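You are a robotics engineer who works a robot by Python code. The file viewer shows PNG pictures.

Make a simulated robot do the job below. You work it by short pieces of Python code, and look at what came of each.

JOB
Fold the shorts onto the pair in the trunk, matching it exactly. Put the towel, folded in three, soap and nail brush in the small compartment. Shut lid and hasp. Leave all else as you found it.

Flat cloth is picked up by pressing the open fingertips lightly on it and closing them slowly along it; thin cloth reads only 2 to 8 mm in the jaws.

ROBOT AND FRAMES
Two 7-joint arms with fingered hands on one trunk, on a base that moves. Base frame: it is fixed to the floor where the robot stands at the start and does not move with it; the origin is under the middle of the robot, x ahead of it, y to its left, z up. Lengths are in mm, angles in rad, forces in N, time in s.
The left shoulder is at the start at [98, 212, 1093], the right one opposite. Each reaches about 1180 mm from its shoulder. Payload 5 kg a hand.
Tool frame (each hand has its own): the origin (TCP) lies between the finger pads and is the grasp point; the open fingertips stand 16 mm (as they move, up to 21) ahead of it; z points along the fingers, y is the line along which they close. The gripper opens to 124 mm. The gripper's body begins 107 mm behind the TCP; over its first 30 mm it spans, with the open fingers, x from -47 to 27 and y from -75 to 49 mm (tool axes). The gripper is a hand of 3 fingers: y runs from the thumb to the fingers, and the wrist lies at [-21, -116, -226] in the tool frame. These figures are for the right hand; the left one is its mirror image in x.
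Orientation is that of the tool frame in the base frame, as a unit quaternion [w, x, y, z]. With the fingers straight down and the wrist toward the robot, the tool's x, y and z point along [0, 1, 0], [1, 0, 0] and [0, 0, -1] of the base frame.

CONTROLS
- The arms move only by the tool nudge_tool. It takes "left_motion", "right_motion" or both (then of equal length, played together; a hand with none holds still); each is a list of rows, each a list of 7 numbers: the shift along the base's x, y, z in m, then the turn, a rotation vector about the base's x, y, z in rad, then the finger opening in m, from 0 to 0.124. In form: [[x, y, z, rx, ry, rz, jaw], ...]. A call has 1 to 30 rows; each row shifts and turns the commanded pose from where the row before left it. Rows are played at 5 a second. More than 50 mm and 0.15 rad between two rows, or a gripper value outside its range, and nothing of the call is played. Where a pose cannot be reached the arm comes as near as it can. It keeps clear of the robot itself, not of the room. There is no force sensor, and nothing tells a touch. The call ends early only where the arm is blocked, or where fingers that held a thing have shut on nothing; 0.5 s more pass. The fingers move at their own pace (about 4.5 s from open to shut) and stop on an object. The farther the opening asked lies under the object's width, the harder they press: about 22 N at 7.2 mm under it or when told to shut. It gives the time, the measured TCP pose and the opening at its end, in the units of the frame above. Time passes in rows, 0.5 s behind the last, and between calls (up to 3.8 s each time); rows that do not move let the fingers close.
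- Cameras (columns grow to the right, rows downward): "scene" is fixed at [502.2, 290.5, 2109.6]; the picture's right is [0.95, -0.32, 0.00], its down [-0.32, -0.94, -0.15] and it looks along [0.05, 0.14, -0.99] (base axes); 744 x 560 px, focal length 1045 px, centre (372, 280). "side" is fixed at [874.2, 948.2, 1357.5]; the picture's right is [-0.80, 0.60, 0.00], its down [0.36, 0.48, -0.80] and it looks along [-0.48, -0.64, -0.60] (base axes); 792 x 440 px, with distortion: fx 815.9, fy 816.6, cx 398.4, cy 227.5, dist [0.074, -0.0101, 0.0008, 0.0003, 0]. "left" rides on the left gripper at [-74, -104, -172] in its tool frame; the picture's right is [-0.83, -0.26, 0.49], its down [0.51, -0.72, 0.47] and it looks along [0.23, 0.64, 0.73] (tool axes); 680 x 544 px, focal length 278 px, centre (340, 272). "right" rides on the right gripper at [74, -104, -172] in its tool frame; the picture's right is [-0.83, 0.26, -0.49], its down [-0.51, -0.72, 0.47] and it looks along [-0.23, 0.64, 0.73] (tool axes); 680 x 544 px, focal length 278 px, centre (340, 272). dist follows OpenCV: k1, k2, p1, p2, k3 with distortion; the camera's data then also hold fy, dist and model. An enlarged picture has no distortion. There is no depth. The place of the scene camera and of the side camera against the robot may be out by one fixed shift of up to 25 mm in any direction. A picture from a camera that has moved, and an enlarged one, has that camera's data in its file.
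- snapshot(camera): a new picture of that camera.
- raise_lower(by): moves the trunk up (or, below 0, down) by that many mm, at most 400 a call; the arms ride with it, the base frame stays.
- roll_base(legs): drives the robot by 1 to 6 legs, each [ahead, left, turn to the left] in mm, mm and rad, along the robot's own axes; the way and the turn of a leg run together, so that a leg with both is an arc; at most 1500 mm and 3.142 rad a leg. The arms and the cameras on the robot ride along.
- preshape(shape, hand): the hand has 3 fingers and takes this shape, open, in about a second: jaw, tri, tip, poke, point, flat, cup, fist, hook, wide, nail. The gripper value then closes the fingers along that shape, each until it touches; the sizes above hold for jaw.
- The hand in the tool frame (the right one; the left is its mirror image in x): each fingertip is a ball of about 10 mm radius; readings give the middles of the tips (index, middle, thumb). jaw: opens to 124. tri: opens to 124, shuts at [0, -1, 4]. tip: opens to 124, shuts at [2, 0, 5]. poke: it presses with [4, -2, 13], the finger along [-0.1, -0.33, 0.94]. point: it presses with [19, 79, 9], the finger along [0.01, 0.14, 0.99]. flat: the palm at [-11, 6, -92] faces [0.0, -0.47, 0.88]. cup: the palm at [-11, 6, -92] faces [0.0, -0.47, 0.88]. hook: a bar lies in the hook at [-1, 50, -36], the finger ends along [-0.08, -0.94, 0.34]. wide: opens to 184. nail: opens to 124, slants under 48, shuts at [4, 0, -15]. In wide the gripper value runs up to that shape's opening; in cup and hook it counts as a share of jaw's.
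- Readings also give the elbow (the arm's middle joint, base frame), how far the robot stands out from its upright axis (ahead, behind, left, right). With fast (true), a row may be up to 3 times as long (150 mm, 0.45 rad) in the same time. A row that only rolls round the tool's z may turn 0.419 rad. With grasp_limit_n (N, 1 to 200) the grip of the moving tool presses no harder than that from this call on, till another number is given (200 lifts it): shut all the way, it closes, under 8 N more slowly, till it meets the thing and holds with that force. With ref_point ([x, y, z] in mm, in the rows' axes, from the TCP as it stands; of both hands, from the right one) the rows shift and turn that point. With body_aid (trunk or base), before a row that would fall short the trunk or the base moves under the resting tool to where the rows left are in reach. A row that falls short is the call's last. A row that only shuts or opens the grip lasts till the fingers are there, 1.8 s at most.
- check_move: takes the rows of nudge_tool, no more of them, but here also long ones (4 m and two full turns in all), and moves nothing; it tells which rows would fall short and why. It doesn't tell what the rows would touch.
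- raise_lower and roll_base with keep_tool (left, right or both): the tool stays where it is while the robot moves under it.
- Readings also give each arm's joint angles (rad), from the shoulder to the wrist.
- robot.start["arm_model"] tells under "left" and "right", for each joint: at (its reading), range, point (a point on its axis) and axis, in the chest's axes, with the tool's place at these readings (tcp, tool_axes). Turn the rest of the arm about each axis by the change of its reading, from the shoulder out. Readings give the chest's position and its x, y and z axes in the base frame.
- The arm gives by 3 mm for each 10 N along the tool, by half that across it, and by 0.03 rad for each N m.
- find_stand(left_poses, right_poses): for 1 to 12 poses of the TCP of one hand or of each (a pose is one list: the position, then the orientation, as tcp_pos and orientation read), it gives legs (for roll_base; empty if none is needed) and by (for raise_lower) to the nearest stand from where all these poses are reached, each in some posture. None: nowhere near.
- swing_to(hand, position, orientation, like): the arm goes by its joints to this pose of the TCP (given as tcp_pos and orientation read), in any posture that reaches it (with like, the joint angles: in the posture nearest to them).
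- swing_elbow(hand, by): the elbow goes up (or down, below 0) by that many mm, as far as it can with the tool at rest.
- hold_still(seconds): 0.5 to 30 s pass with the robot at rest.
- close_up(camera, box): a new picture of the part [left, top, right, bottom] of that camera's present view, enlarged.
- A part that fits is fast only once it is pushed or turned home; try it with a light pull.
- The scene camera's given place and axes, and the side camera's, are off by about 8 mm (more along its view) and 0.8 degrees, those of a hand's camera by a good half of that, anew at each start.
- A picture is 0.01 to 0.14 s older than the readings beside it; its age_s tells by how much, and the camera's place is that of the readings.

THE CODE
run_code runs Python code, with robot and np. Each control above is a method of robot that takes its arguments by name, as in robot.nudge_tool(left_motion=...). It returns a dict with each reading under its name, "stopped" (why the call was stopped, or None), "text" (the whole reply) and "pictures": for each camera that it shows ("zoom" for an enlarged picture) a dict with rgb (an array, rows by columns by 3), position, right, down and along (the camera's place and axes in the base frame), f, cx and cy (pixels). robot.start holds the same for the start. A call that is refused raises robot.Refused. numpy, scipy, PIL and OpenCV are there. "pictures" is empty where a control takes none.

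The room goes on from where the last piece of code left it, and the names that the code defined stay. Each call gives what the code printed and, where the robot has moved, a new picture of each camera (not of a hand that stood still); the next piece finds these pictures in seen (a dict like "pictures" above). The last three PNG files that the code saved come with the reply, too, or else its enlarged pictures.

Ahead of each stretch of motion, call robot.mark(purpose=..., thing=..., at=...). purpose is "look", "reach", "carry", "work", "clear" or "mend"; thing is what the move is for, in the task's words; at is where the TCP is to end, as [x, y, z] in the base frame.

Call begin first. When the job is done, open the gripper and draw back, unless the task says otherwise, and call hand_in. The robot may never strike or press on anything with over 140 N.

Request:
begin()

```text
The code runs in /workdir/runs/start0.
time: 0.0
left_tcp_pos: [481.4, 680.7, 948.8]
left_orientation: [-0.004, 0.707, 0.707, -0.002]
left_finger_gap: 123.5
left_shape: jaw
left_fingertips: [[-8.4, 70.6, 4.4], [16.4, 71.1, 4.7], [0.3, -72.5, 1.1]]
left_joint angles: [0.18, 1.063, 1.098, 1.981, 1.344, -1.627, -0.049]
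left_elbow: [24.0, 645.0, 901.0]
right_tcp_pos: [662.2, -216.0, 873.7]
right_orientation: [0.004, 0.71, 0.705, -0.001]
right_finger_gap: 123.7
right_shape: jaw
right_fingertips: [[9.6, 71.2, 3.8], [-16.4, 72.8, 4.8], [0.3, -72.4, 2.4]]
right_joint angles: [1.466, 0.929, -0.688, 2.286, 0.817, -1.698, 0.96]
right_elbow: [343.1, -581.1, 910.0]
trunk travel left (down, up): [-281.0, 282.0]
robot x, y, heading: [1.3, 1.5, -0.002]
stands out: [760.0, 300.0, 770.0, 670.0]
chest position: [81.2, 0.1, 1104.0]
chest axes: [[0.8105, 0.0, -0.5857], [0.0001, 1.0, 0.0], [0.5857, 0.0, 0.8105]]
at 0 s; pictures: scene, right, left, side
```

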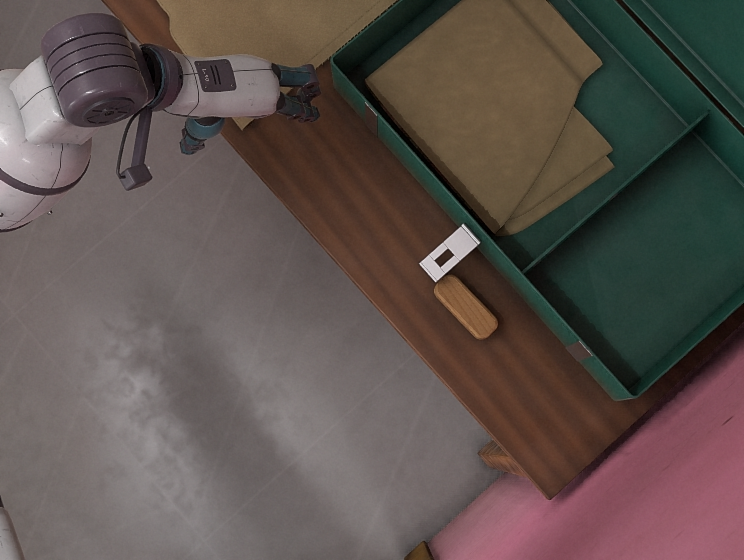

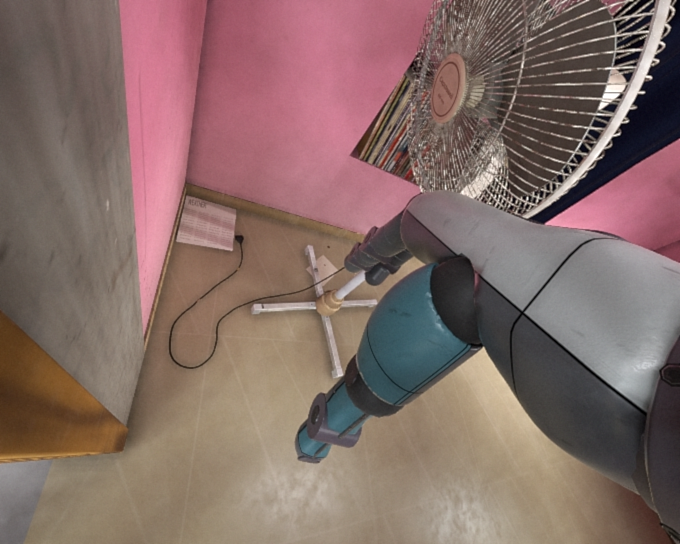

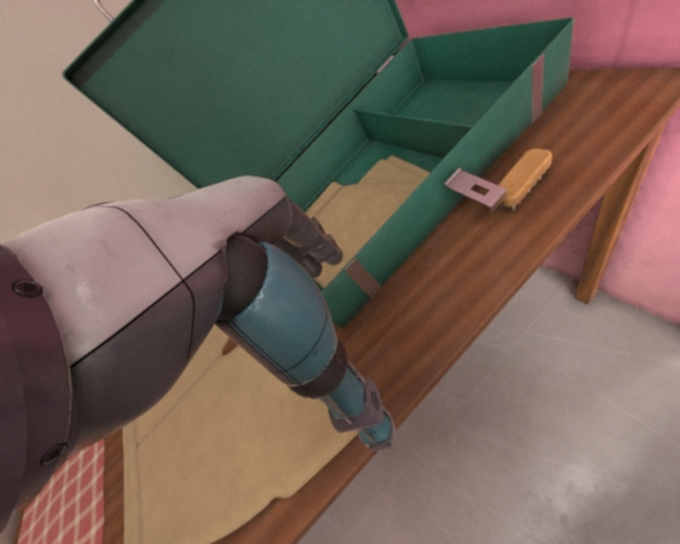

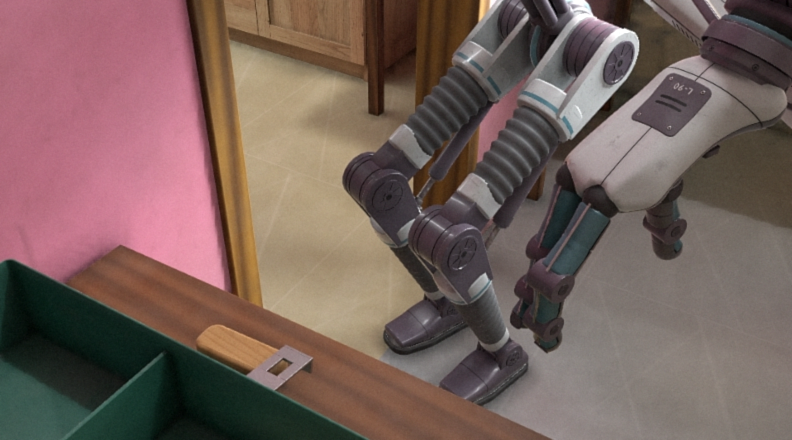

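```python
import numpy as np, json
from PIL import Image
s=robot.start
print([k for k in s.keys()])
print(s['text'])
for k,p in s['pictures'].items():
    print(k,{kk:(vv if kk!='rgb' else vv.shape) for kk,vv in p.items()})
print(json.dumps(s['arm_model'],default=lambda o:o.tolist() if hasattr(o,'tolist') else str(o)))
for k,p in s['pictures'].items():
    im=Image.fromarray(p['rgb']); 
    if k in('scene','left'):
        im.resize((im.width*2,im.height*2),Image.LANCZOS).save(f'{k}0.png')
```

```text
['stopped', 'text', 'time', 'left_tcp_pos', 'left_orientation', 'left_finger_gap', 'left_shape', 'left_fingertips', 'left_joint angles', 'left_elbow', 'right_tcp_pos', 'right_orientation', 'right_finger_gap', 'right_shape', 'right_fingertips', 'right_joint angles', 'right_elbow', 'trunk travel left (down, up)', 'robot x, y, heading', 'stands out', 'chest position', 'chest axes', 'pictures', 'arm_model']
time: 0.0
left_tcp_pos: [481.4, 680.7, 948.8]
left_orientation: [-0.004, 0.707, 0.707, -0.002]
left_finger_gap: 123.5
left_shape: jaw
left_fingertips: [[-8.4, 70.6, 4.4], [16.4, 71.1, 4.7], [0.3, -72.5, 1.1]]
left_joint angles: [0.18, 1.063, 1.098, 1.981, 1.344, -1.627, -0.049]
left_elbow: [24.0, 645.0, 901.0]
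right_tcp_pos: [662.2, -216.0, 873.7]
right_orientation: [0.004, 0.71, 0.705, -0.001]
right_finger_gap: 123.7
right_shape: jaw
right_fingertips: [[9.6, 71.2, 3.8], [-16.4, 72.8, 4.8], [0.3, -72.4, 2.4]]
right_joint angles: [1.466, 0.929, -0.688, 2.286, 0.817, -1.698, 0.96]
right_elbow: [343.1, -581.1, 910.0]
trunk travel left (down, up): [-281.0, 282.0]
robot x, y, heading: [1.3, 1.5, -0.002]
stands out: [760.0, 300.0, 770.0, 670.0]
chest position: [81.2, 0.1, 1104.0]
chest axes: [[0.8105, 0.0, -0.5857], [0.0001, 1.0, 0.0], [0.5857, 0.0, 0.8105]]
scene {'position': array([ 502.2,  290.5, 2109.6]), 'right': array([ 0.9479, -0.3187,  0.    ]), 'down': array([-0.3153, -0.9377, -0.1462]), 'along': array([ 0.0466,  0.1386, -0.9893]), 'f': 1045.0, 'cx': 372.0, 'cy': 280.0, 'age_s': 0.079, 'rgb': (560, 744, 3)}
right {'position': array([ 558.2, -139.6, 1043.8]), 'right': array([ 0.2546, -0.8291,  0.4977]), 'down': array([-0.7227, -0.5052, -0.4718]), 'along': array([ 0.6426, -0.2396, -0.7278]), 'f': 278.5, 'cx': 340.0, 'cy': 272.0, 'age_s': 0.033, 'rgb': (544, 680, 3)}
left {'position': array([ 379.1,  607.1, 1122. ]), 'right': array([-0.2641, -0.8294, -0.4924]), 'down': array([-0.7259,  0.507 , -0.4648]), 'along': array([ 0.6351,  0.2347, -0.736 ]), 'f': 278.5, 'cx': 340.0, 'cy': 272.0, 'age_s': 0.046, 'rgb': (544, 680, 3)}
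side {'position': array([ 874.2,  948.2, 1357.5]), 'right': array([-0.8012,  0.5984,  0.    ]), 'down': array([ 0.3612,  0.4836, -0.7973]), 'along': array([-0.4771, -0.6388, -0.6036]), 'f': 815.9, 'cx': 398.4, 'cy': 227.5, 'fy': 816.6, 'dist': array([ 0.074 , -0.0101,  0.0008,  0.0003,  0.    ]), 'model': 'radial', 'age_s': 0.074, 'rgb': (440, 792, 3)}
{"left": {"at": [0.17977, 1.0636, 1.09729, 1.9806, 1.34321, -1.62612, -0.04904], "range": [[-1.15192, 2.96706], [-0.40143, 2.56563], [-2.56563, 2.56563], [0.03491, 2.51327], [-2.86234, 2.86234], [-2.00713, 2.00713], [-3.00197, 3.00197]], "point": [[20.0, 127.9, 0.0], [20.0, 211.7, 0.0], [32.5, 337.2, -68.6], [72.7, 645.4, -198.2], [115.2, 687.2, -65.2], [190.1, 701.7, 225.3], [242.5, 701.8, 208.6]], "axis": [[0.0, -1.0, 0.0], [0.9839, 0.0, 0.1788], [-0.0868, -0.8741, 0.4779], [0.9469, -0.2215, -0.2331], [-0.2494, -0.0482, -0.9672], [0.0159, -0.9988, 0.0457], [-0.953, -0.0013, 0.3029]], "slides": [false, false, false, false, false, false, false], "tcp": [415.0, 680.7, 108.4], "tool_axes": [[-0.001, 1.0, 0.001], [0.8154, 0.0002, 0.5788], [0.5788, 0.0014, -0.8154]]}, "right": {"at": [1.46625, 0.92782, -0.68853, 2.28551, 0.81699, -1.69838, 0.95923], "range": [[-1.15192, 2.96706], [-0.40143, 2.56563], [-2.56563, 2.56563], [0.03491, 2.51327], [-2.86234, 2.86234], [-2.00713, 2.00713], [-3.00197, 3.00197]], "point": [[20.0, -128.0, 0.0], [20.0, -211.7, 0.0], [105.6, -326.6, -9.0], [326.4, -580.9, -4.3], [363.7, -478.9, 92.9], [379.3, -234.9, 267.4], [431.9, -235.5, 251.4]], "axis": [[0.0, -1.0, 0.0], [-0.1044, 0.0, -0.9945], [0.5964, -0.8003, -0.0626], [-0.5483, -0.463, 0.6964], [0.052, 0.8123, 0.581], [0.2333, -0.5755, 0.7838], [0.9565, -0.0094, -0.2916]], "slides": [false, false, false, false, false, false, false], "tcp": [605.8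, -215.9, 153.2], "tool_axes": [[0.0095, 1.0, -0.001], [0.8085, -0.0071, 0.5885], [0.5884, -0.0064, -0.8085]]}}
at 0 s; pictures: scene0.png, left0.png
```

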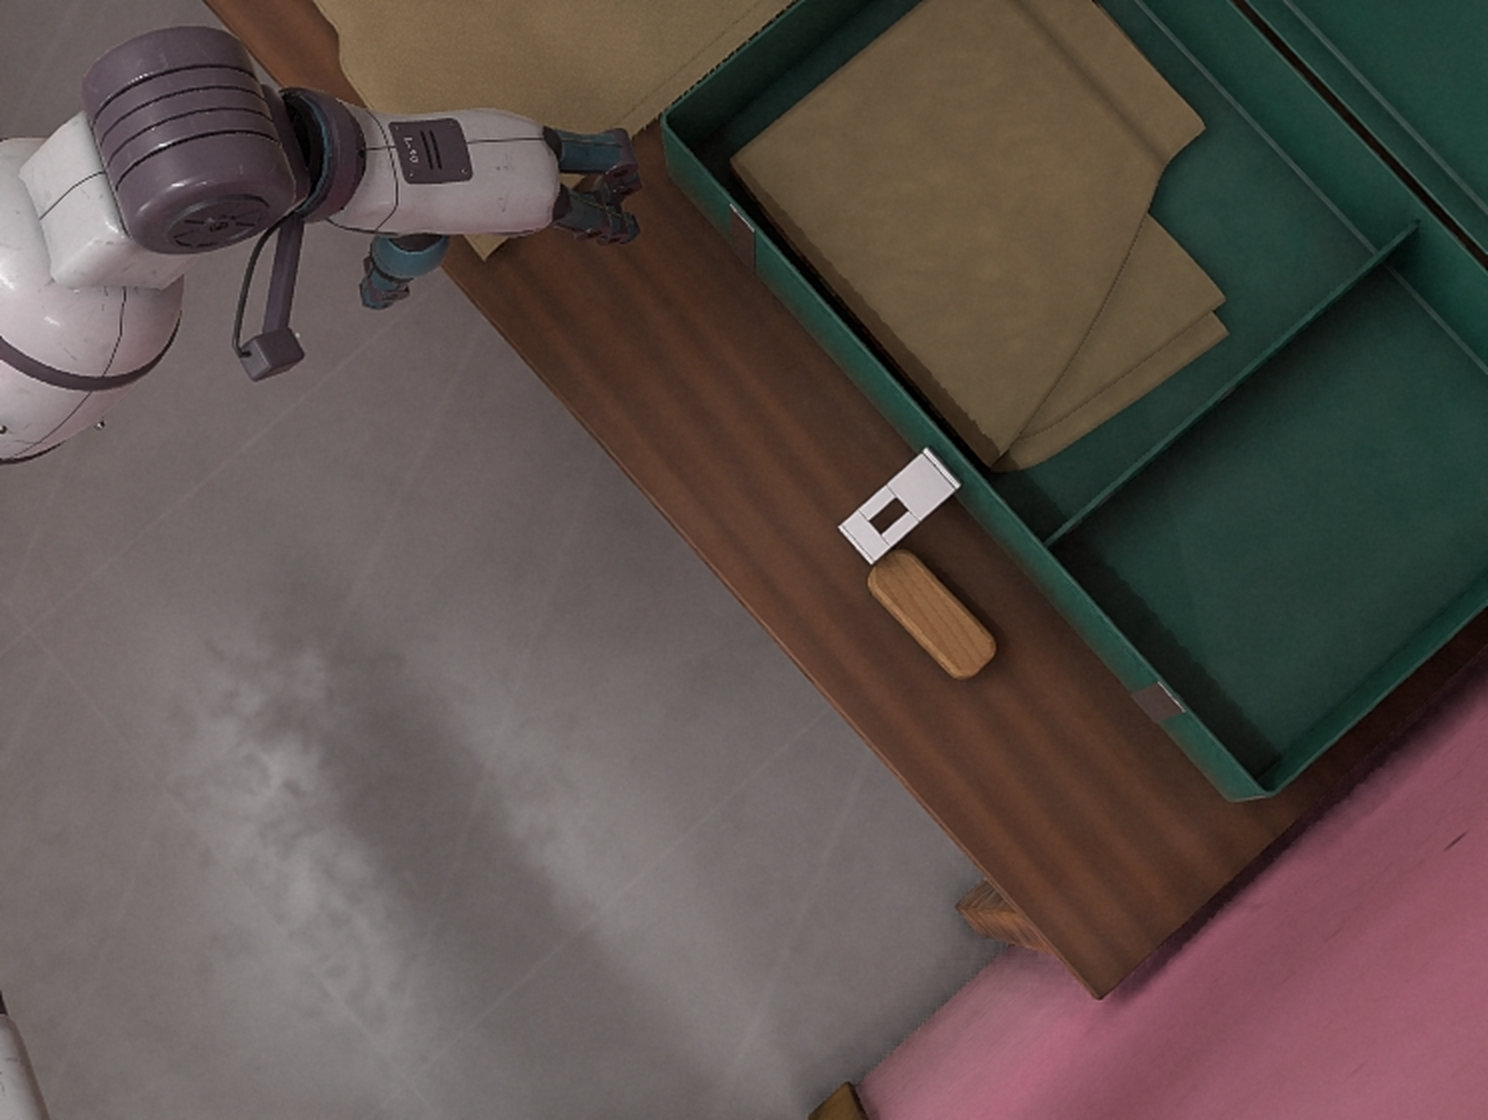

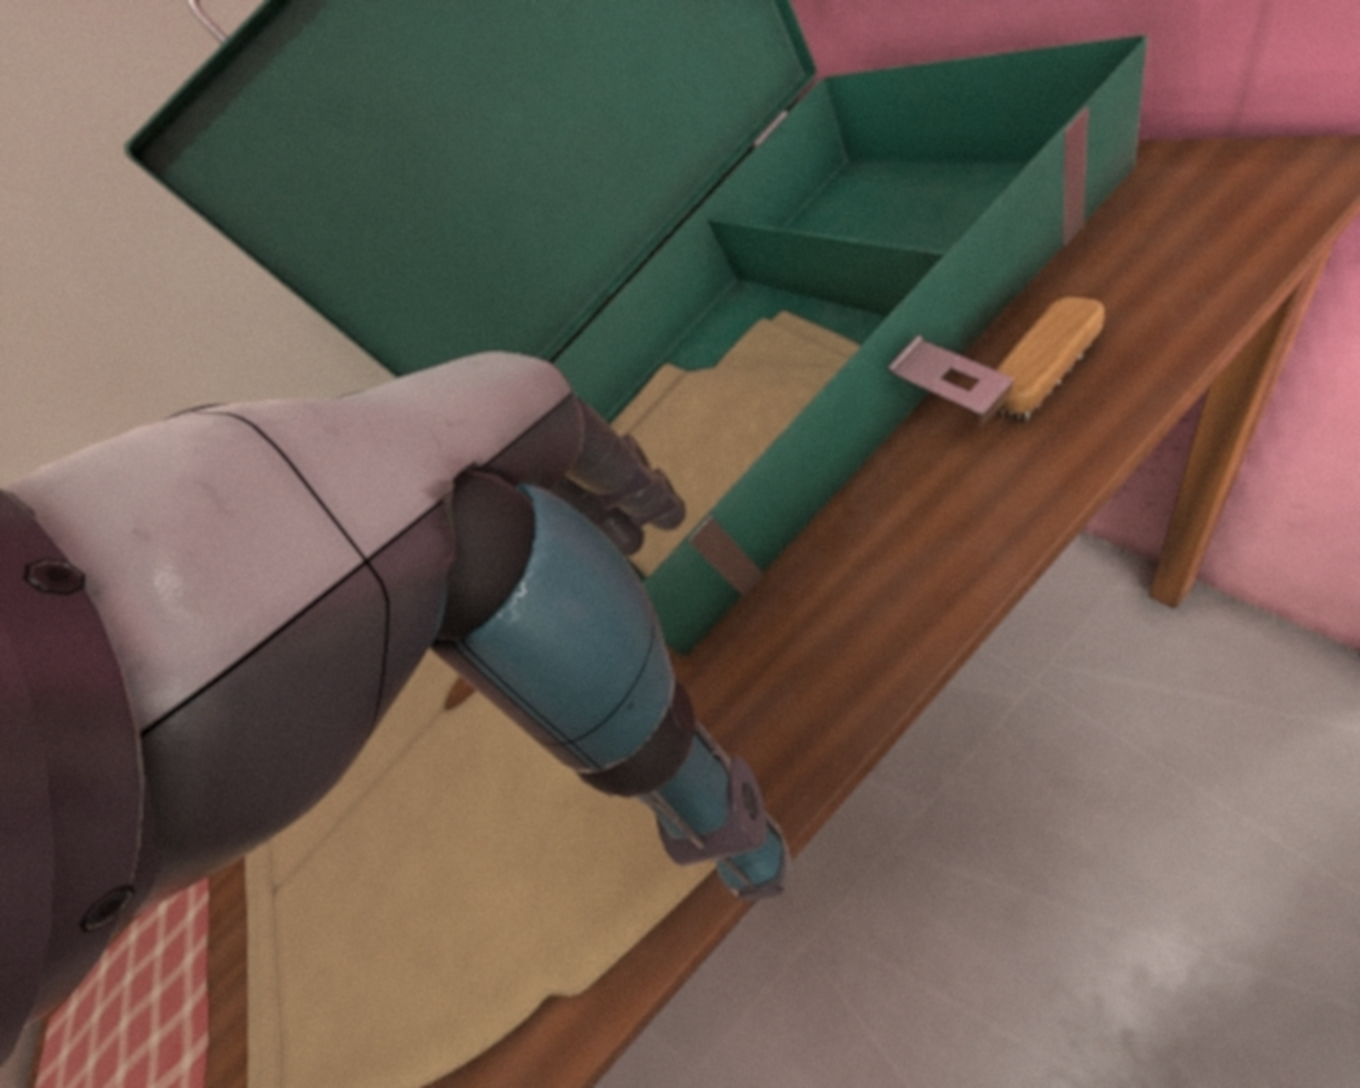

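```python
import cv2
from scipy.spatial.transform import Rotation as R
def ray(p,u,v):
    f=p['f']; fy=p.get('fy',f)
    x=(u-p['cx'])/f; y=(v-p['cy'])/fy
    if 'dist' in p and p['dist'] is not None:
        K=np.array([[f,0,p['cx']],[0,fy,p['cy']],[0,0,1]])
        x,y=cv2.undistortPoints(np.array([[[u,v]]],float),K,np.array(p['dist'],float))[0,0]
    d=np.array(p['along'])+x*np.array(p['right'])+y*np.array(p['down'])
    return np.array(p['position'],float),d/np.linalg.norm(d)
def onz(p,u,v,z):
    o,d=ray(p,u,v); return o+d*(z-o[2])/d[2]
def tri(*obs):
    A=np.zeros((3,3));b=np.zeros(3);rs=[]
    for p,u,v in obs:
        o,d=ray(p,u,v);M=np.eye(3)-np.outer(d,d);A+=M;b+=M@o;rs.append((o,M))
    X=np.linalg.solve(A,b)
    return X,[round(float(np.linalg.norm(M@(X-o))),1) for o,M in rs]
def proj(p,X):
    X=np.asarray(X,float);q=X-np.array(p['position'])
    x=q@np.array(p['right']);y=q@np.array(p['down']);z=q@np.array(p['along'])
    x=x/z;y=y/z
    if 'dist' in p and p['dist'] is not None:
        k1,k2,p1,p2,k3=p['dist'];r2=x*x+y*y;s_=1+k1*r2+k2*r2*r2+k3*r2**3
        x,y=x*s_+2*p1*x*y+p2*(r2+2*x*x),y*s_+p1*(r2+2*y*y)+2*p2*x*y
    return np.stack([p['cx']+p['f']*x,p['cy']+p.get('fy',p['f'])*y],-1)
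np.set_printoptions(precision=1,suppress=True)
P0=s['pictures'];S0=P0['scene'];L0=P0['left'];D0=P0['side']
print('table FR corner',tri((S0,550,499),(D0,121,245)))
print('hasp tip L',tri((S0,419.5,263.5),(L0,492,207),(D0,313,359)))
print('hasp tip R',tri((S0,436,281.5),(L0,505.5,190),(D0,287,345)))
print('hasp root L',tri((S0,464,224),(L0,446,184)))
print('hasp root R',tri((S0,480,242),(L0,460,169)))
print('trunk FR top',tri((S0,636,398),(L0,572,18.5),(D0,8,260)))
print('divider front top',tri((S0,524,271),(L0,470,128),(D0,163,353)))
print('divider back top',tri((S0,708,112),(L0,355,111.5)))
for n,b in [('z1',('side',[170,290,370,420])),('z2',('scene',[380,190,560,360])),('z3',('scene',[330,0,660,260]))]:
    z=robot.close_up(camera=b[0],box=b[1])['pictures']['zoom']
    print(z['rgb'].shape)
    Image.fromarray(z['rgb']).save(n+'.png')
```

```text
table FR corner (array([685.9, 143.6, 758.3]), [4.7, 4.7])
hasp tip L (array([622.7, 478.1, 798.6]), [6.1, 7.7, 5.8])
hasp tip R (array([634.5, 450.4, 800. ]), [6.9, 9.0, 6.9])
hasp root L (array([698.9, 505.8, 796.7]), [0.3, 0.3])
hasp root R (array([710.4, 477. , 796.4]), [0.0, 0.0])
trunk FR top (array([811.3, 232. , 841.7]), [6.6, 12.0, 11.1])
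divider front top (array([740.4, 426.6, 832.6]), [7.4, 13.2, 9.0])
divider back top (array([1045. ,  542.3,  805.3]), [0.6, 0.6])
(441, 792, 3)
(560, 744, 3)
(560, 744, 3)
at 0 s; pictures: z1.png, z2.png, z3.png
```

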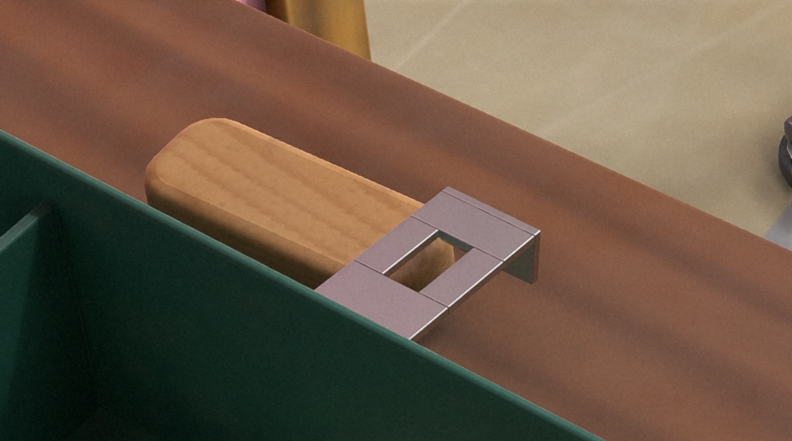

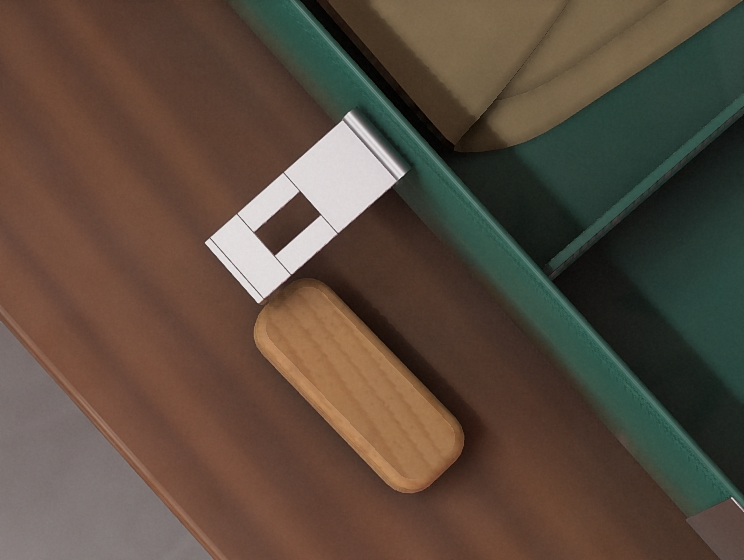

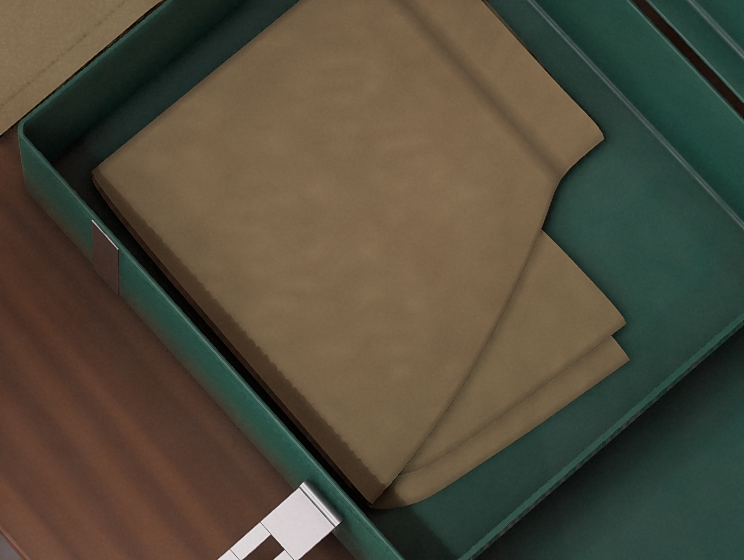

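```python
R0=P0['right']
for k,p in P0.items():
    im=Image.fromarray(p['rgb']); 
    if k in('right','side'):
        im.resize((im.width*2,im.height*2),Image.LANCZOS).save(f'{k}0.png')
zt=750
for uv in [(550,499),(400,334),(222,135),(101,0),(744,315)]:
    print('table',uv,onz(S0,*uv,zt))
for uv in [(404,558),(424,541),(432,553),(505,472),(478,455),(492,440)]:
    print('floor',uv,onz(S0,*uv,0))
for uv in [(128,428),(122,451),(0,461),(187,182),(148,335),(328,302),(252,310),(337,375)]:
    print('floorR',uv,onz(R0,*uv,0))
# top view mosaics
def topview(p,z,x0,x1,y0,y1,res=4):
    xs=np.arange(x1,x0,-res);ys=np.arange(y1,y0,-res)
    X,Y=np.meshgrid(xs,ys,indexing='ij')
    Pt=np.stack([X,Y,np.full_like(X,z)],-1).astype(float)
    uv=proj(p,Pt).astype(np.float32)
    dep=(Pt-np.array(p['position']))@np.array(p['along'])
    rr=np.linalg.norm(Pt-np.array(p['position']),axis=-1)
    im=cv2.remap(p['rgb'],uv[...,0],uv[...,1],cv2.INTER_LINEAR)
    im[dep<0.3*rr]=0
    return im
ims=[topview(p,0,-1200,1800,-1500,1500,5) for p in (S0,D0,R0,L0)]
for im in ims:
    cv2.circle(im,(300,360),4,(255,0,0),-1)
Image.fromarray(np.vstack([np.hstack(ims[:2]),np.hstack(ims[2:])])).save('top.png')
```

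```text
table (550, 499) [691.5 140.9 750. ]
table (400, 334) [578.2 401.8 750. ]
table (222, 135) [438.1 731.7 750. ]
table (101, 0) [338.  966.6 750. ]
table (744, 315) [1012.9  281.9  750. ]
floor (404, 558) [485.3  43.    0. ]
floor (424, 541) [533.1  61.3   0. ]
floor (432, 553) [540.5  34.5   0. ]
floor (505, 472) [729.1 136.4   0. ]
floor (478, 455) [689.4 184.9   0. ]
floor (492, 440) [725.7 203.8   0. ]
floorR (128, 428) [591.7 -57.    0. ]
floorR (122, 451) [542.6 -77.4   0. ]
floorR (0, 461) [458.2 131.3   0. ]
floorR (187, 182) [1463.7  326.7    0. ]
floorR (148, 335) [827.3  53.4   0. ]
floorR (328, 302) [1280.7 -476.6    0. ]
floorR (252, 310) [1067.8 -190.8    0. ]
floorR (337, 375) [ 986.7 -619.7    0. ]
at 0 s; pictures: right0.png, side0.png, top.png
```

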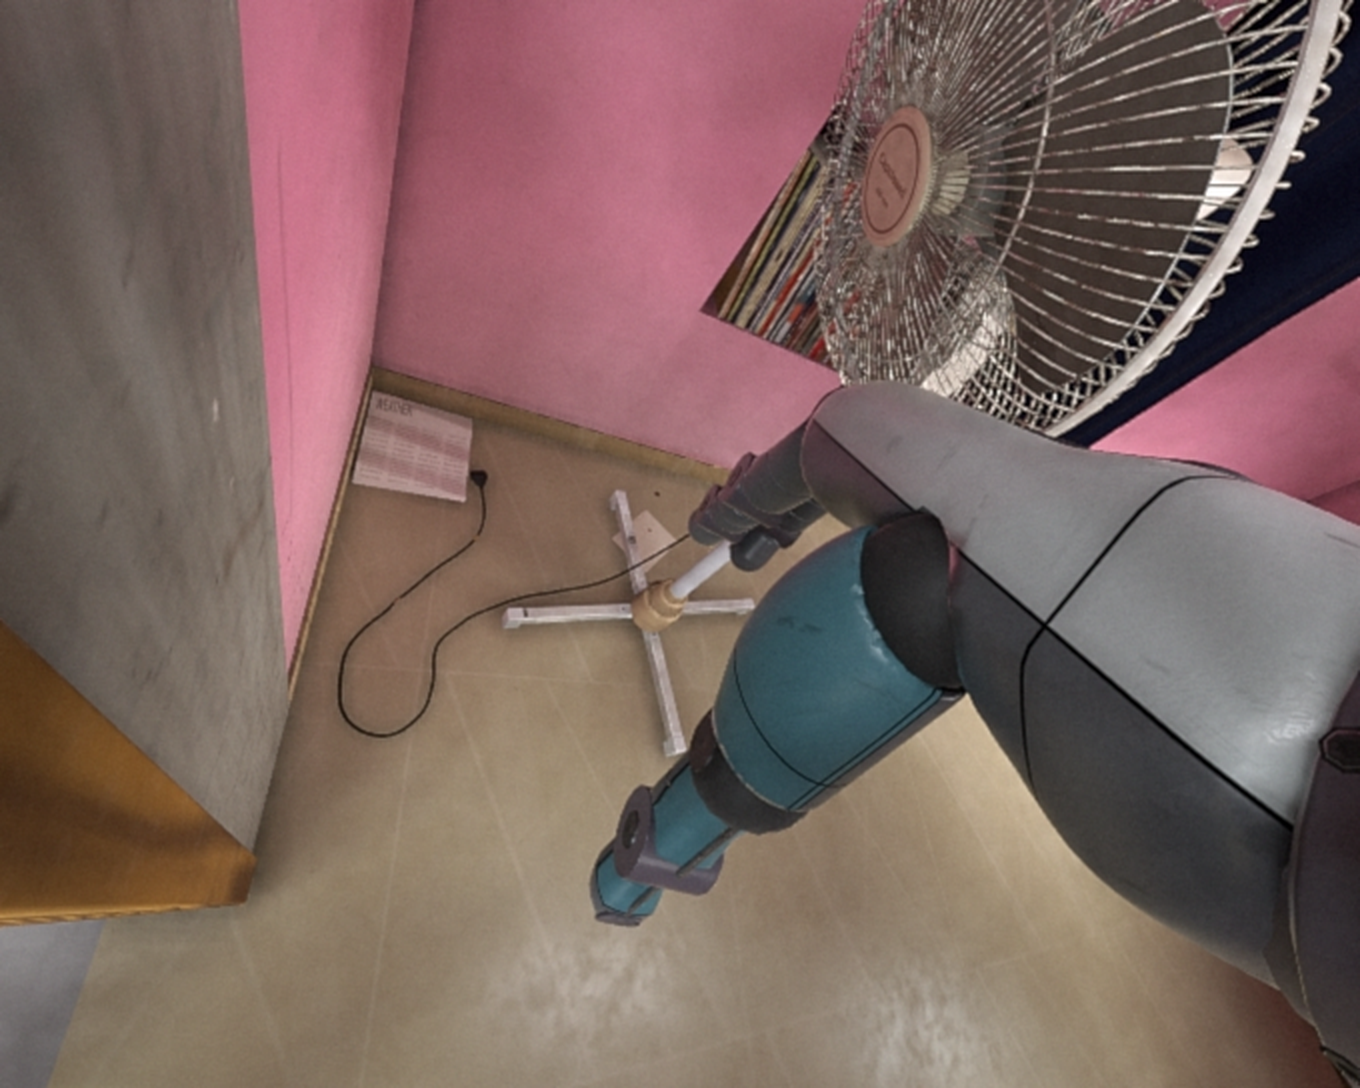

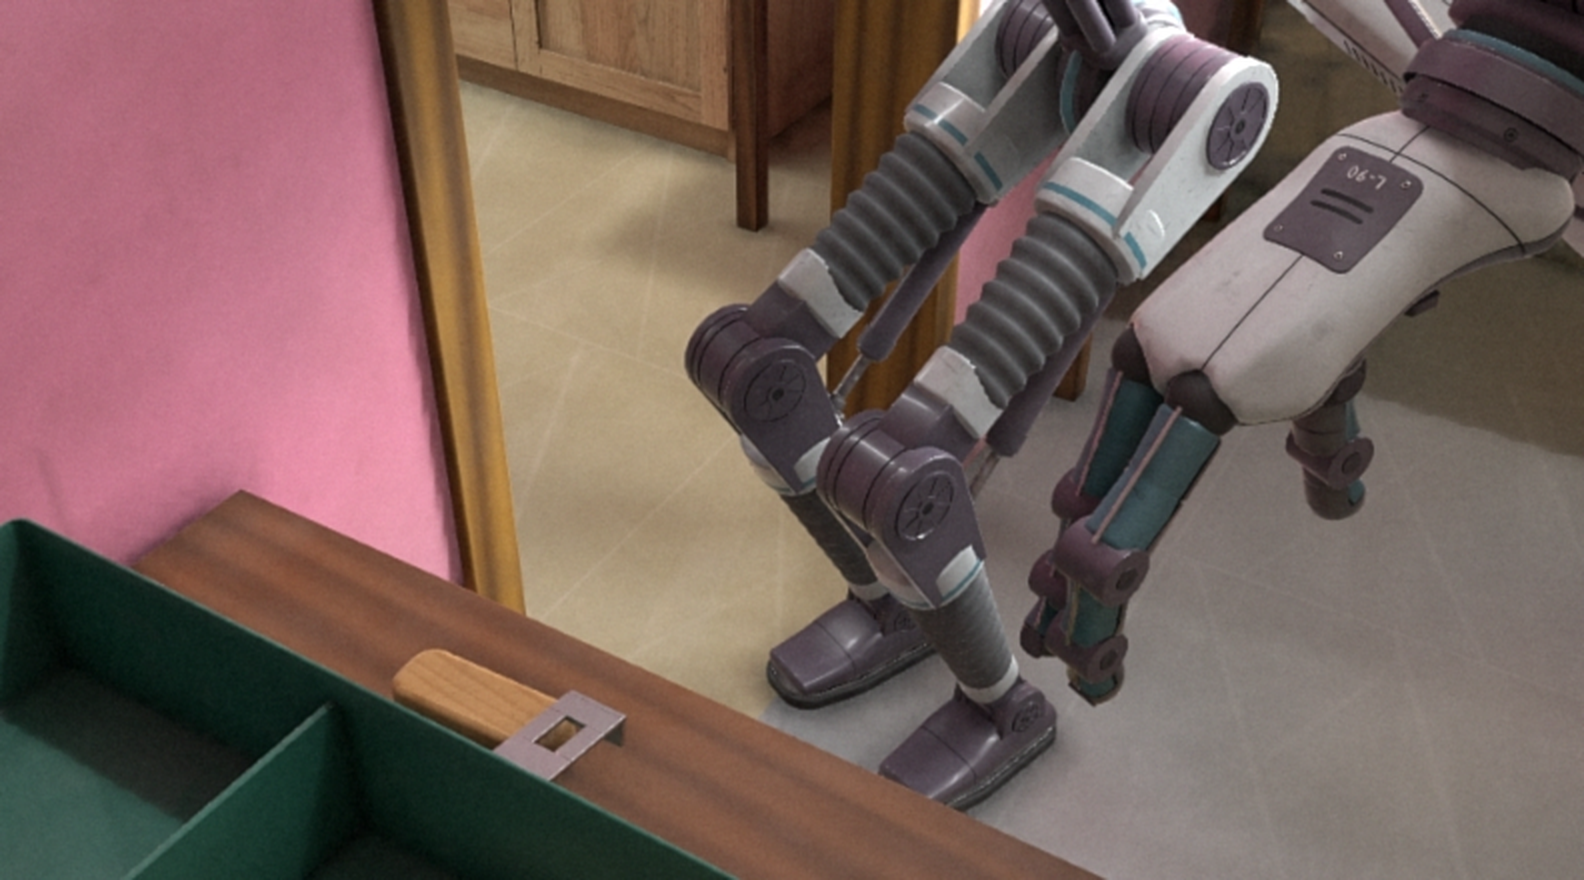

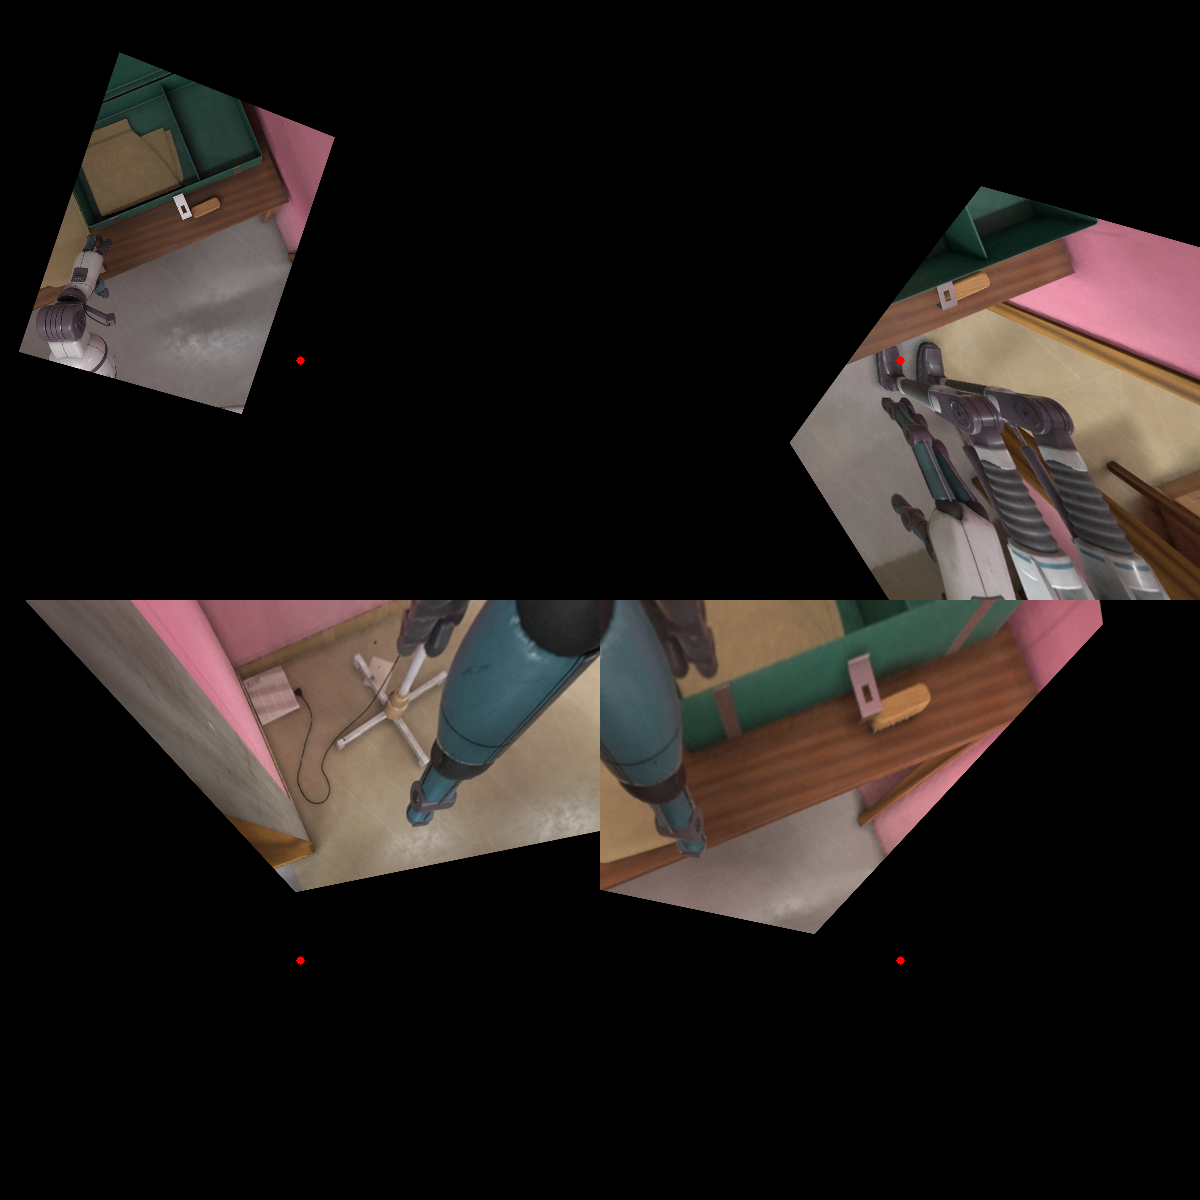

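```python
TH=np.radians(23.2)
N=np.array([np.cos(TH),np.sin(TH),0]);Lf=np.array([-np.sin(TH),np.cos(TH),0]);Z=np.array([0,0,1.])
T=np.stack([N,Lf,Z],1)  # table->base
def toT(X): return np.asarray(X,float)@T
def toB(X): return np.asarray(X,float)@T.T
def onl(p,u,v,l):
    o,d=ray(p,u,v);o=toT(o);d=toT(d);return o+d*(l-o[1])/d[1]
def onn(p,u,v,n):
    o,d=ray(p,u,v);o=toT(o);d=toT(d);return o+d*(n-o[0])/d[0]
for uv in [(416,20),(416,90),(478,20),(477,160),(190,10),(232,290),(223,10),(262,305)]:
    print(uv,onl(D0,*uv,-150),onl(D0,*uv,-285))
for uv in [(376,113),(535,199),(385,355),(700,200),(792,228),(460,345)]:
    print('floor',uv,toT(onz(D0,*uv,0)))
for k in ['left_tcp_pos','right_tcp_pos','left_elbow','right_elbow']: print(k,toT(s[k]))
z=robot.close_up(camera='side',box=[340,0,700,260])['pictures']['zoom'];Image.fromarray(z['rgb']).save('z1.png')
z=robot.close_up(camera='left',box=[0,250,360,544])['pictures']['zoom'];Image.fromarray(z['rgb']).save('z2.png')
z=robot.close_up(camera='left',box=[0,0,360,290])['pictures']['zoom'];Image.fromarray(z['rgb']).save('z3.png')
```

```text
(416, 20) [ -57.2 -150.   762.2] [-303.2 -285.   643.5]
(416, 90) [ -61.2 -150.   620.4] [-308.  -285.   473.4]
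(478, 20) [-328.9 -150.   662.4] [-629.1 -285.   523.9]
(477, 160) [-375.5 -150.   289.2] [-685.  -285.    76.2]
(190, 10) [ 496.7 -150.   976.2] [ 361.1 -285.   900.2]
(232, 290) [ 504.2 -150.   542.7] [ 370.1 -285.   380.2]
(223, 10) [ 441.  -150.   956.8] [ 294.3 -285.   876.9]
(262, 305) [ 444.2 -150.   464.6] [ 298.1 -285.   286.5]
floor (376, 113) [-891.5 -756.8    0. ]
floor (535, 199) [-690.1  -97.9    0. ]
floor (385, 355) [  56.9 -156.1    0. ]
floor (700, 200) [-919.2  309.5    0. ]
floor (792, 228) [-907.8  553.5    0. ]
floor (460, 345) [-57.2 -22.3   0. ]
left_tcp_pos [710.6 436.  948.8]
right_tcp_pos [ 523.6 -459.4  873.7]
left_elbow [276.2 583.4 901. ]
right_elbow [  86.4 -669.3  910. ]
at 0 s; pictures: z1.png, z2.png, z3.png
```

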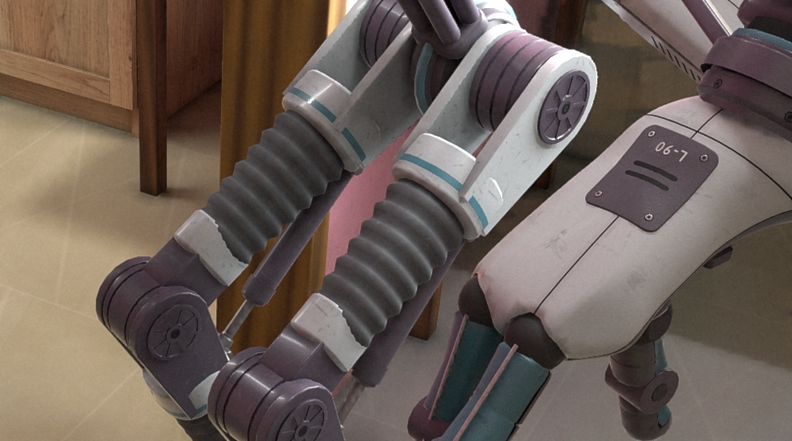

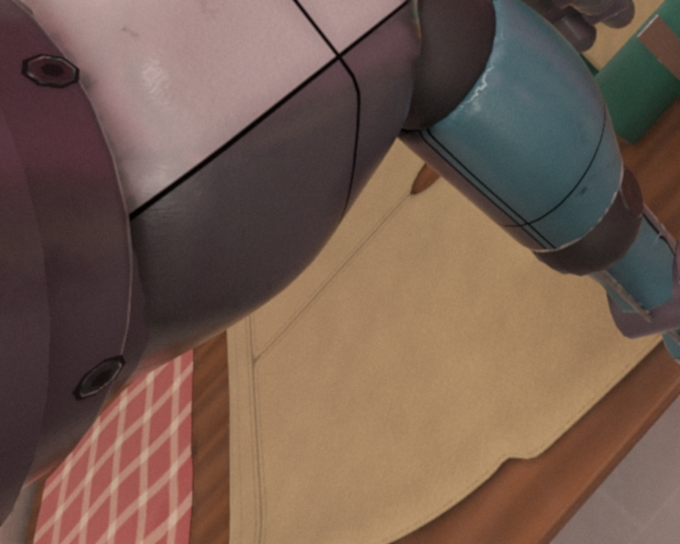

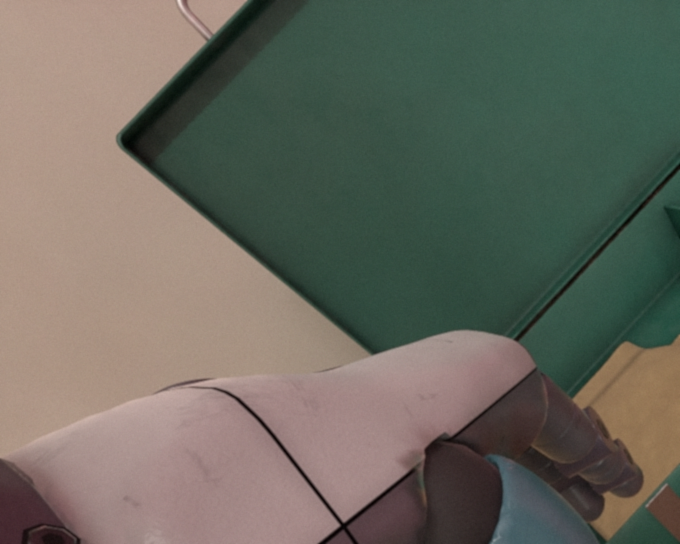

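```python
def topT(p,z,n0,n1,l0,l1,res=1.5,grid=100):
    ns=np.arange(n1,n0,-res);ls=np.arange(l1,l0,-res)
    X,Y=np.meshgrid(ns,ls,indexing='ij')
    Pt=toB(np.stack([X,Y,np.full_like(X,z)],-1).astype(float))
    uv=proj(p,Pt).astype(np.float32)
    dep=(Pt-np.array(p['position']))@np.array(p['along'])
    rr=np.linalg.norm(Pt-np.array(p['position']),axis=-1)
    im=cv2.remap(np.ascontiguousarray(p['rgb']),uv[...,0],uv[...,1],cv2.INTER_CUBIC)
    im[dep<0.3*rr]=0
    if grid:
        ov=im.copy()
        for n in range(int(np.ceil(n0/grid))*grid,int(n1)+1,grid):
            r=int(round((n1-n)/res));cv2.line(ov,(0,r),(im.shape[1],r),(255,255,255),1)
        for l in range(int(np.ceil(l0/grid))*grid,int(l1)+1,grid):
            c=int(round((l1-l)/res));cv2.line(ov,(c,0),(c,im.shape[0]),(255,255,255),1)
        im=cv2.addWeighted(ov,0.25,im,0.75,0)
        for n in range(int(np.ceil(n0/grid))*grid,int(n1)+1,grid):
            r=int(round((n1-n)/res));cv2.putText(im,str(n),(2,r-2),0,0.4,(255,255,0),1)
        for l in range(int(np.ceil(l0/grid))*grid,int(l1)+1,grid):
            c=int(round((l1-l)/res));cv2.putText(im,str(l),(c+2,12),0,0.4,(0,255,255),1)
    return im
def save(im,n): Image.fromarray(im).save(n+'.png')
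save(np.vstack([topT(S0,745,600,1400,-250,1400),topT(L0,745,600,1400,-250,1400)]),'top')
d=toB([-250,60,40])/1000
r=robot.check_move(right_motion=[[*d,0,0,0,0.124]])
print(r['text'])
```

```text
right hand would fall short: row 1 (row 1: joint 4 at its end (1 is at the shoulder); short by 162.0 mm and 0.0 rad; no clear posture reaches the last pose from here; it does with the base -141.0 mm ahead and 141.0 to the left; with body_aid the robot looks for a place from which the rows are in reach)
right fingertips at the last pose, as now bent (base frame): [[480.0, -251.0, 910.0], [481.0, -276.0, 909.0], [337.0, -259.0, 911.0]]
at 0 s; pictures: scene, side, top.png
```

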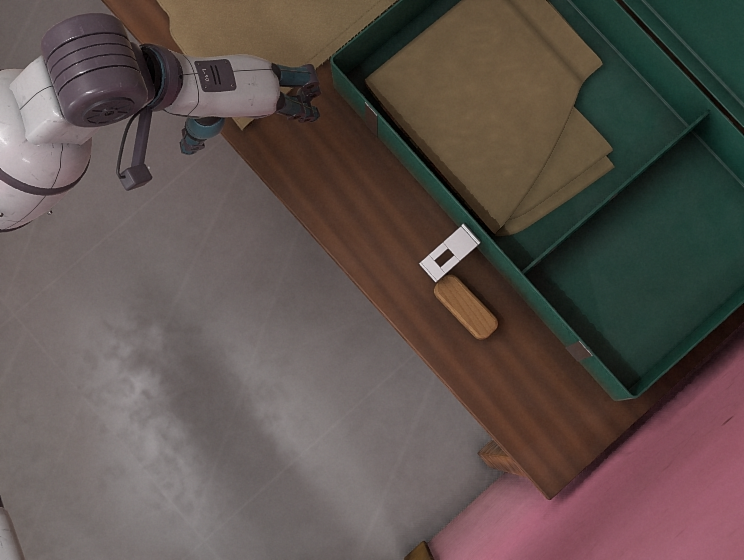

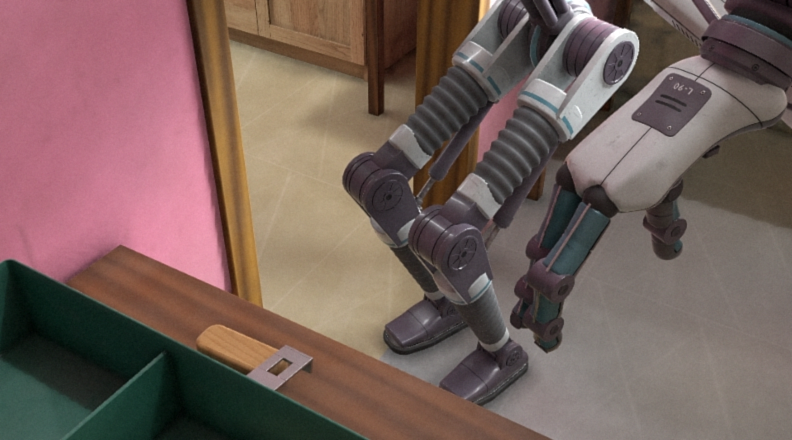

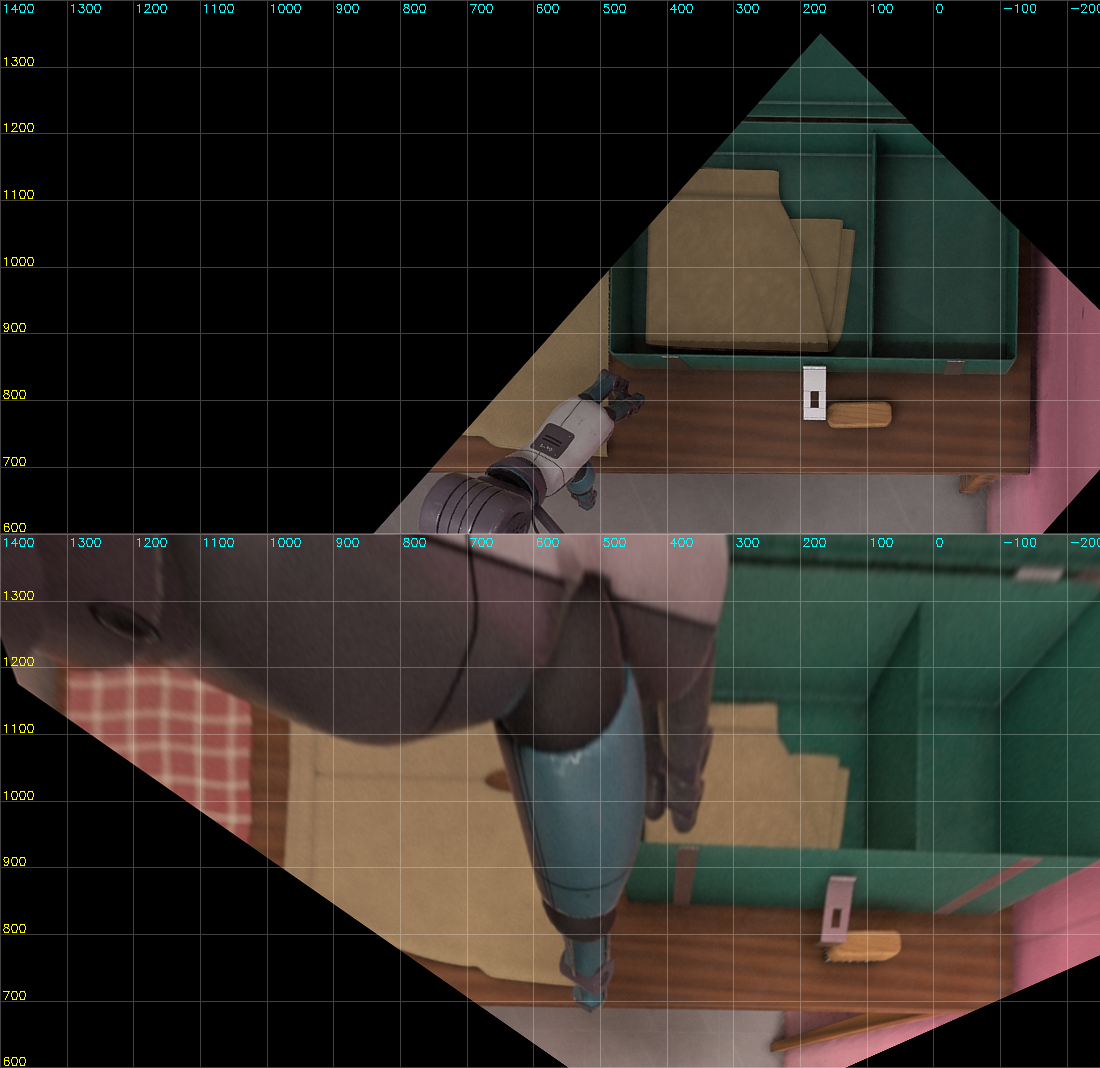

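```python
AM=s['arm_model']
def fk(side,q,chest_p,chest_R):
    m=AM[side];Rm=np.eye(3);t=np.zeros(3);pts=[]
    for i in range(7):
        p=np.array(m['point'][i],float);a=np.array(m['axis'][i],float);a/=np.linalg.norm(a)
        pts.append(Rm@p+t)
        Ri=R.from_rotvec(a*(q[i]-m['at'][i])).as_matrix()
        t=Rm@(p-Ri@p)+t;Rm=Rm@Ri
    tcp=Rm@np.array(m['tcp'])+t;ax=Rm@np.array(m['tool_axes']).T
    return chest_R@tcp+chest_p,chest_R@ax,np.array([chest_R@p+chest_p for p in pts])
def chest(r): return np.array(r['chest position'],float),np.array(r['chest axes'],float).T
def Rq(q): return R.from_quat([q[1],q[2],q[3],q[0]]).as_matrix()
def qR(M):
    q=R.from_matrix(M).as_quat();return [q[3],q[0],q[1],q[2]]
for side in('left','right'):
    p,A,pts=fk(side,s[side+'_joint angles'],*chest(s));print(p,s[side+'_tcp_pos']);print(toT(pts))
for dd in [(-150,-60,-30),(-180,-100,0),(-130,-60,30),(-200,-130,30),(-150,-100,60)]:
    d=toB(dd)/1000
    r=robot.check_move(right_motion=[[*d,0,0,0,0.124]]);print(dd,r['text'])
print(r.keys())
```

```text
[480.8 680.6 948.9] [481.4, 680.7, 948.8]
[[ 140.    79.3 1092.3]
 [ 173.   156.3 1092.3]
 [ 194.8  283.4 1029.3]
 [ 276.3  583.7  900.5]
 [ 396.   578.   983.5]
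 [ 613.7  500.5 1175.3]
 [ 643.8  487.7 1131.1]]
[ 661.8 -216.3  873.6] [662.2, -216.0, 873.7]
[[  39.1 -155.9 1092.3]
 [   6.2 -232.9 1092.3]
 [  19.7 -363.8 1034.9]
 [  86.1 -669.2  909.6]
 [ 206.5 -609.8  966.5]
 [ 408.3 -430.9 1098.7]
 [ 438.6 -444.6 1054.9]]
(-150, -60, -30) every row is in reach
right fingertips at the last pose, as now bent (base frame): [[619.0, -322.0, 840.0], [620.0, -347.0, 839.0], [476.0, -330.0, 841.0]]
(-180, -100, 0) every row is in reach
right fingertips at the last pose, as now bent (base frame): [[607.0, -370.0, 870.0], [608.0, -395.0, 869.0], [464.0, -378.0, 871.0]]
(-130, -60, 30) every row is in reach
right fingertips at the last pose, as now bent (base frame): [[637.0, -314.0, 900.0], [638.0, -339.0, 899.0], [494.0, -322.0, 901.0]]
(-200, -130, 30) every row is in reach
right fingertips at the last pose, as now bent (base frame): [[601.0, -406.0, 900.0], [602.0, -431.0, 899.0], [458.0, -414.0, 901.0]]
(-150, -100, 60) every row is in reach
right fingertips at the last pose, as now bent (base frame): [[635.0, -358.0, 930.0], [636.0, -383.0, 929.0], [492.0, -366.0, 931.0]]
dict_keys(['stopped', 'text', 'every row is in reach', 'right fingertips at the last pose, as now bent (base frame)', 'pictures'])
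at 0 s; pictures: scene, side
```

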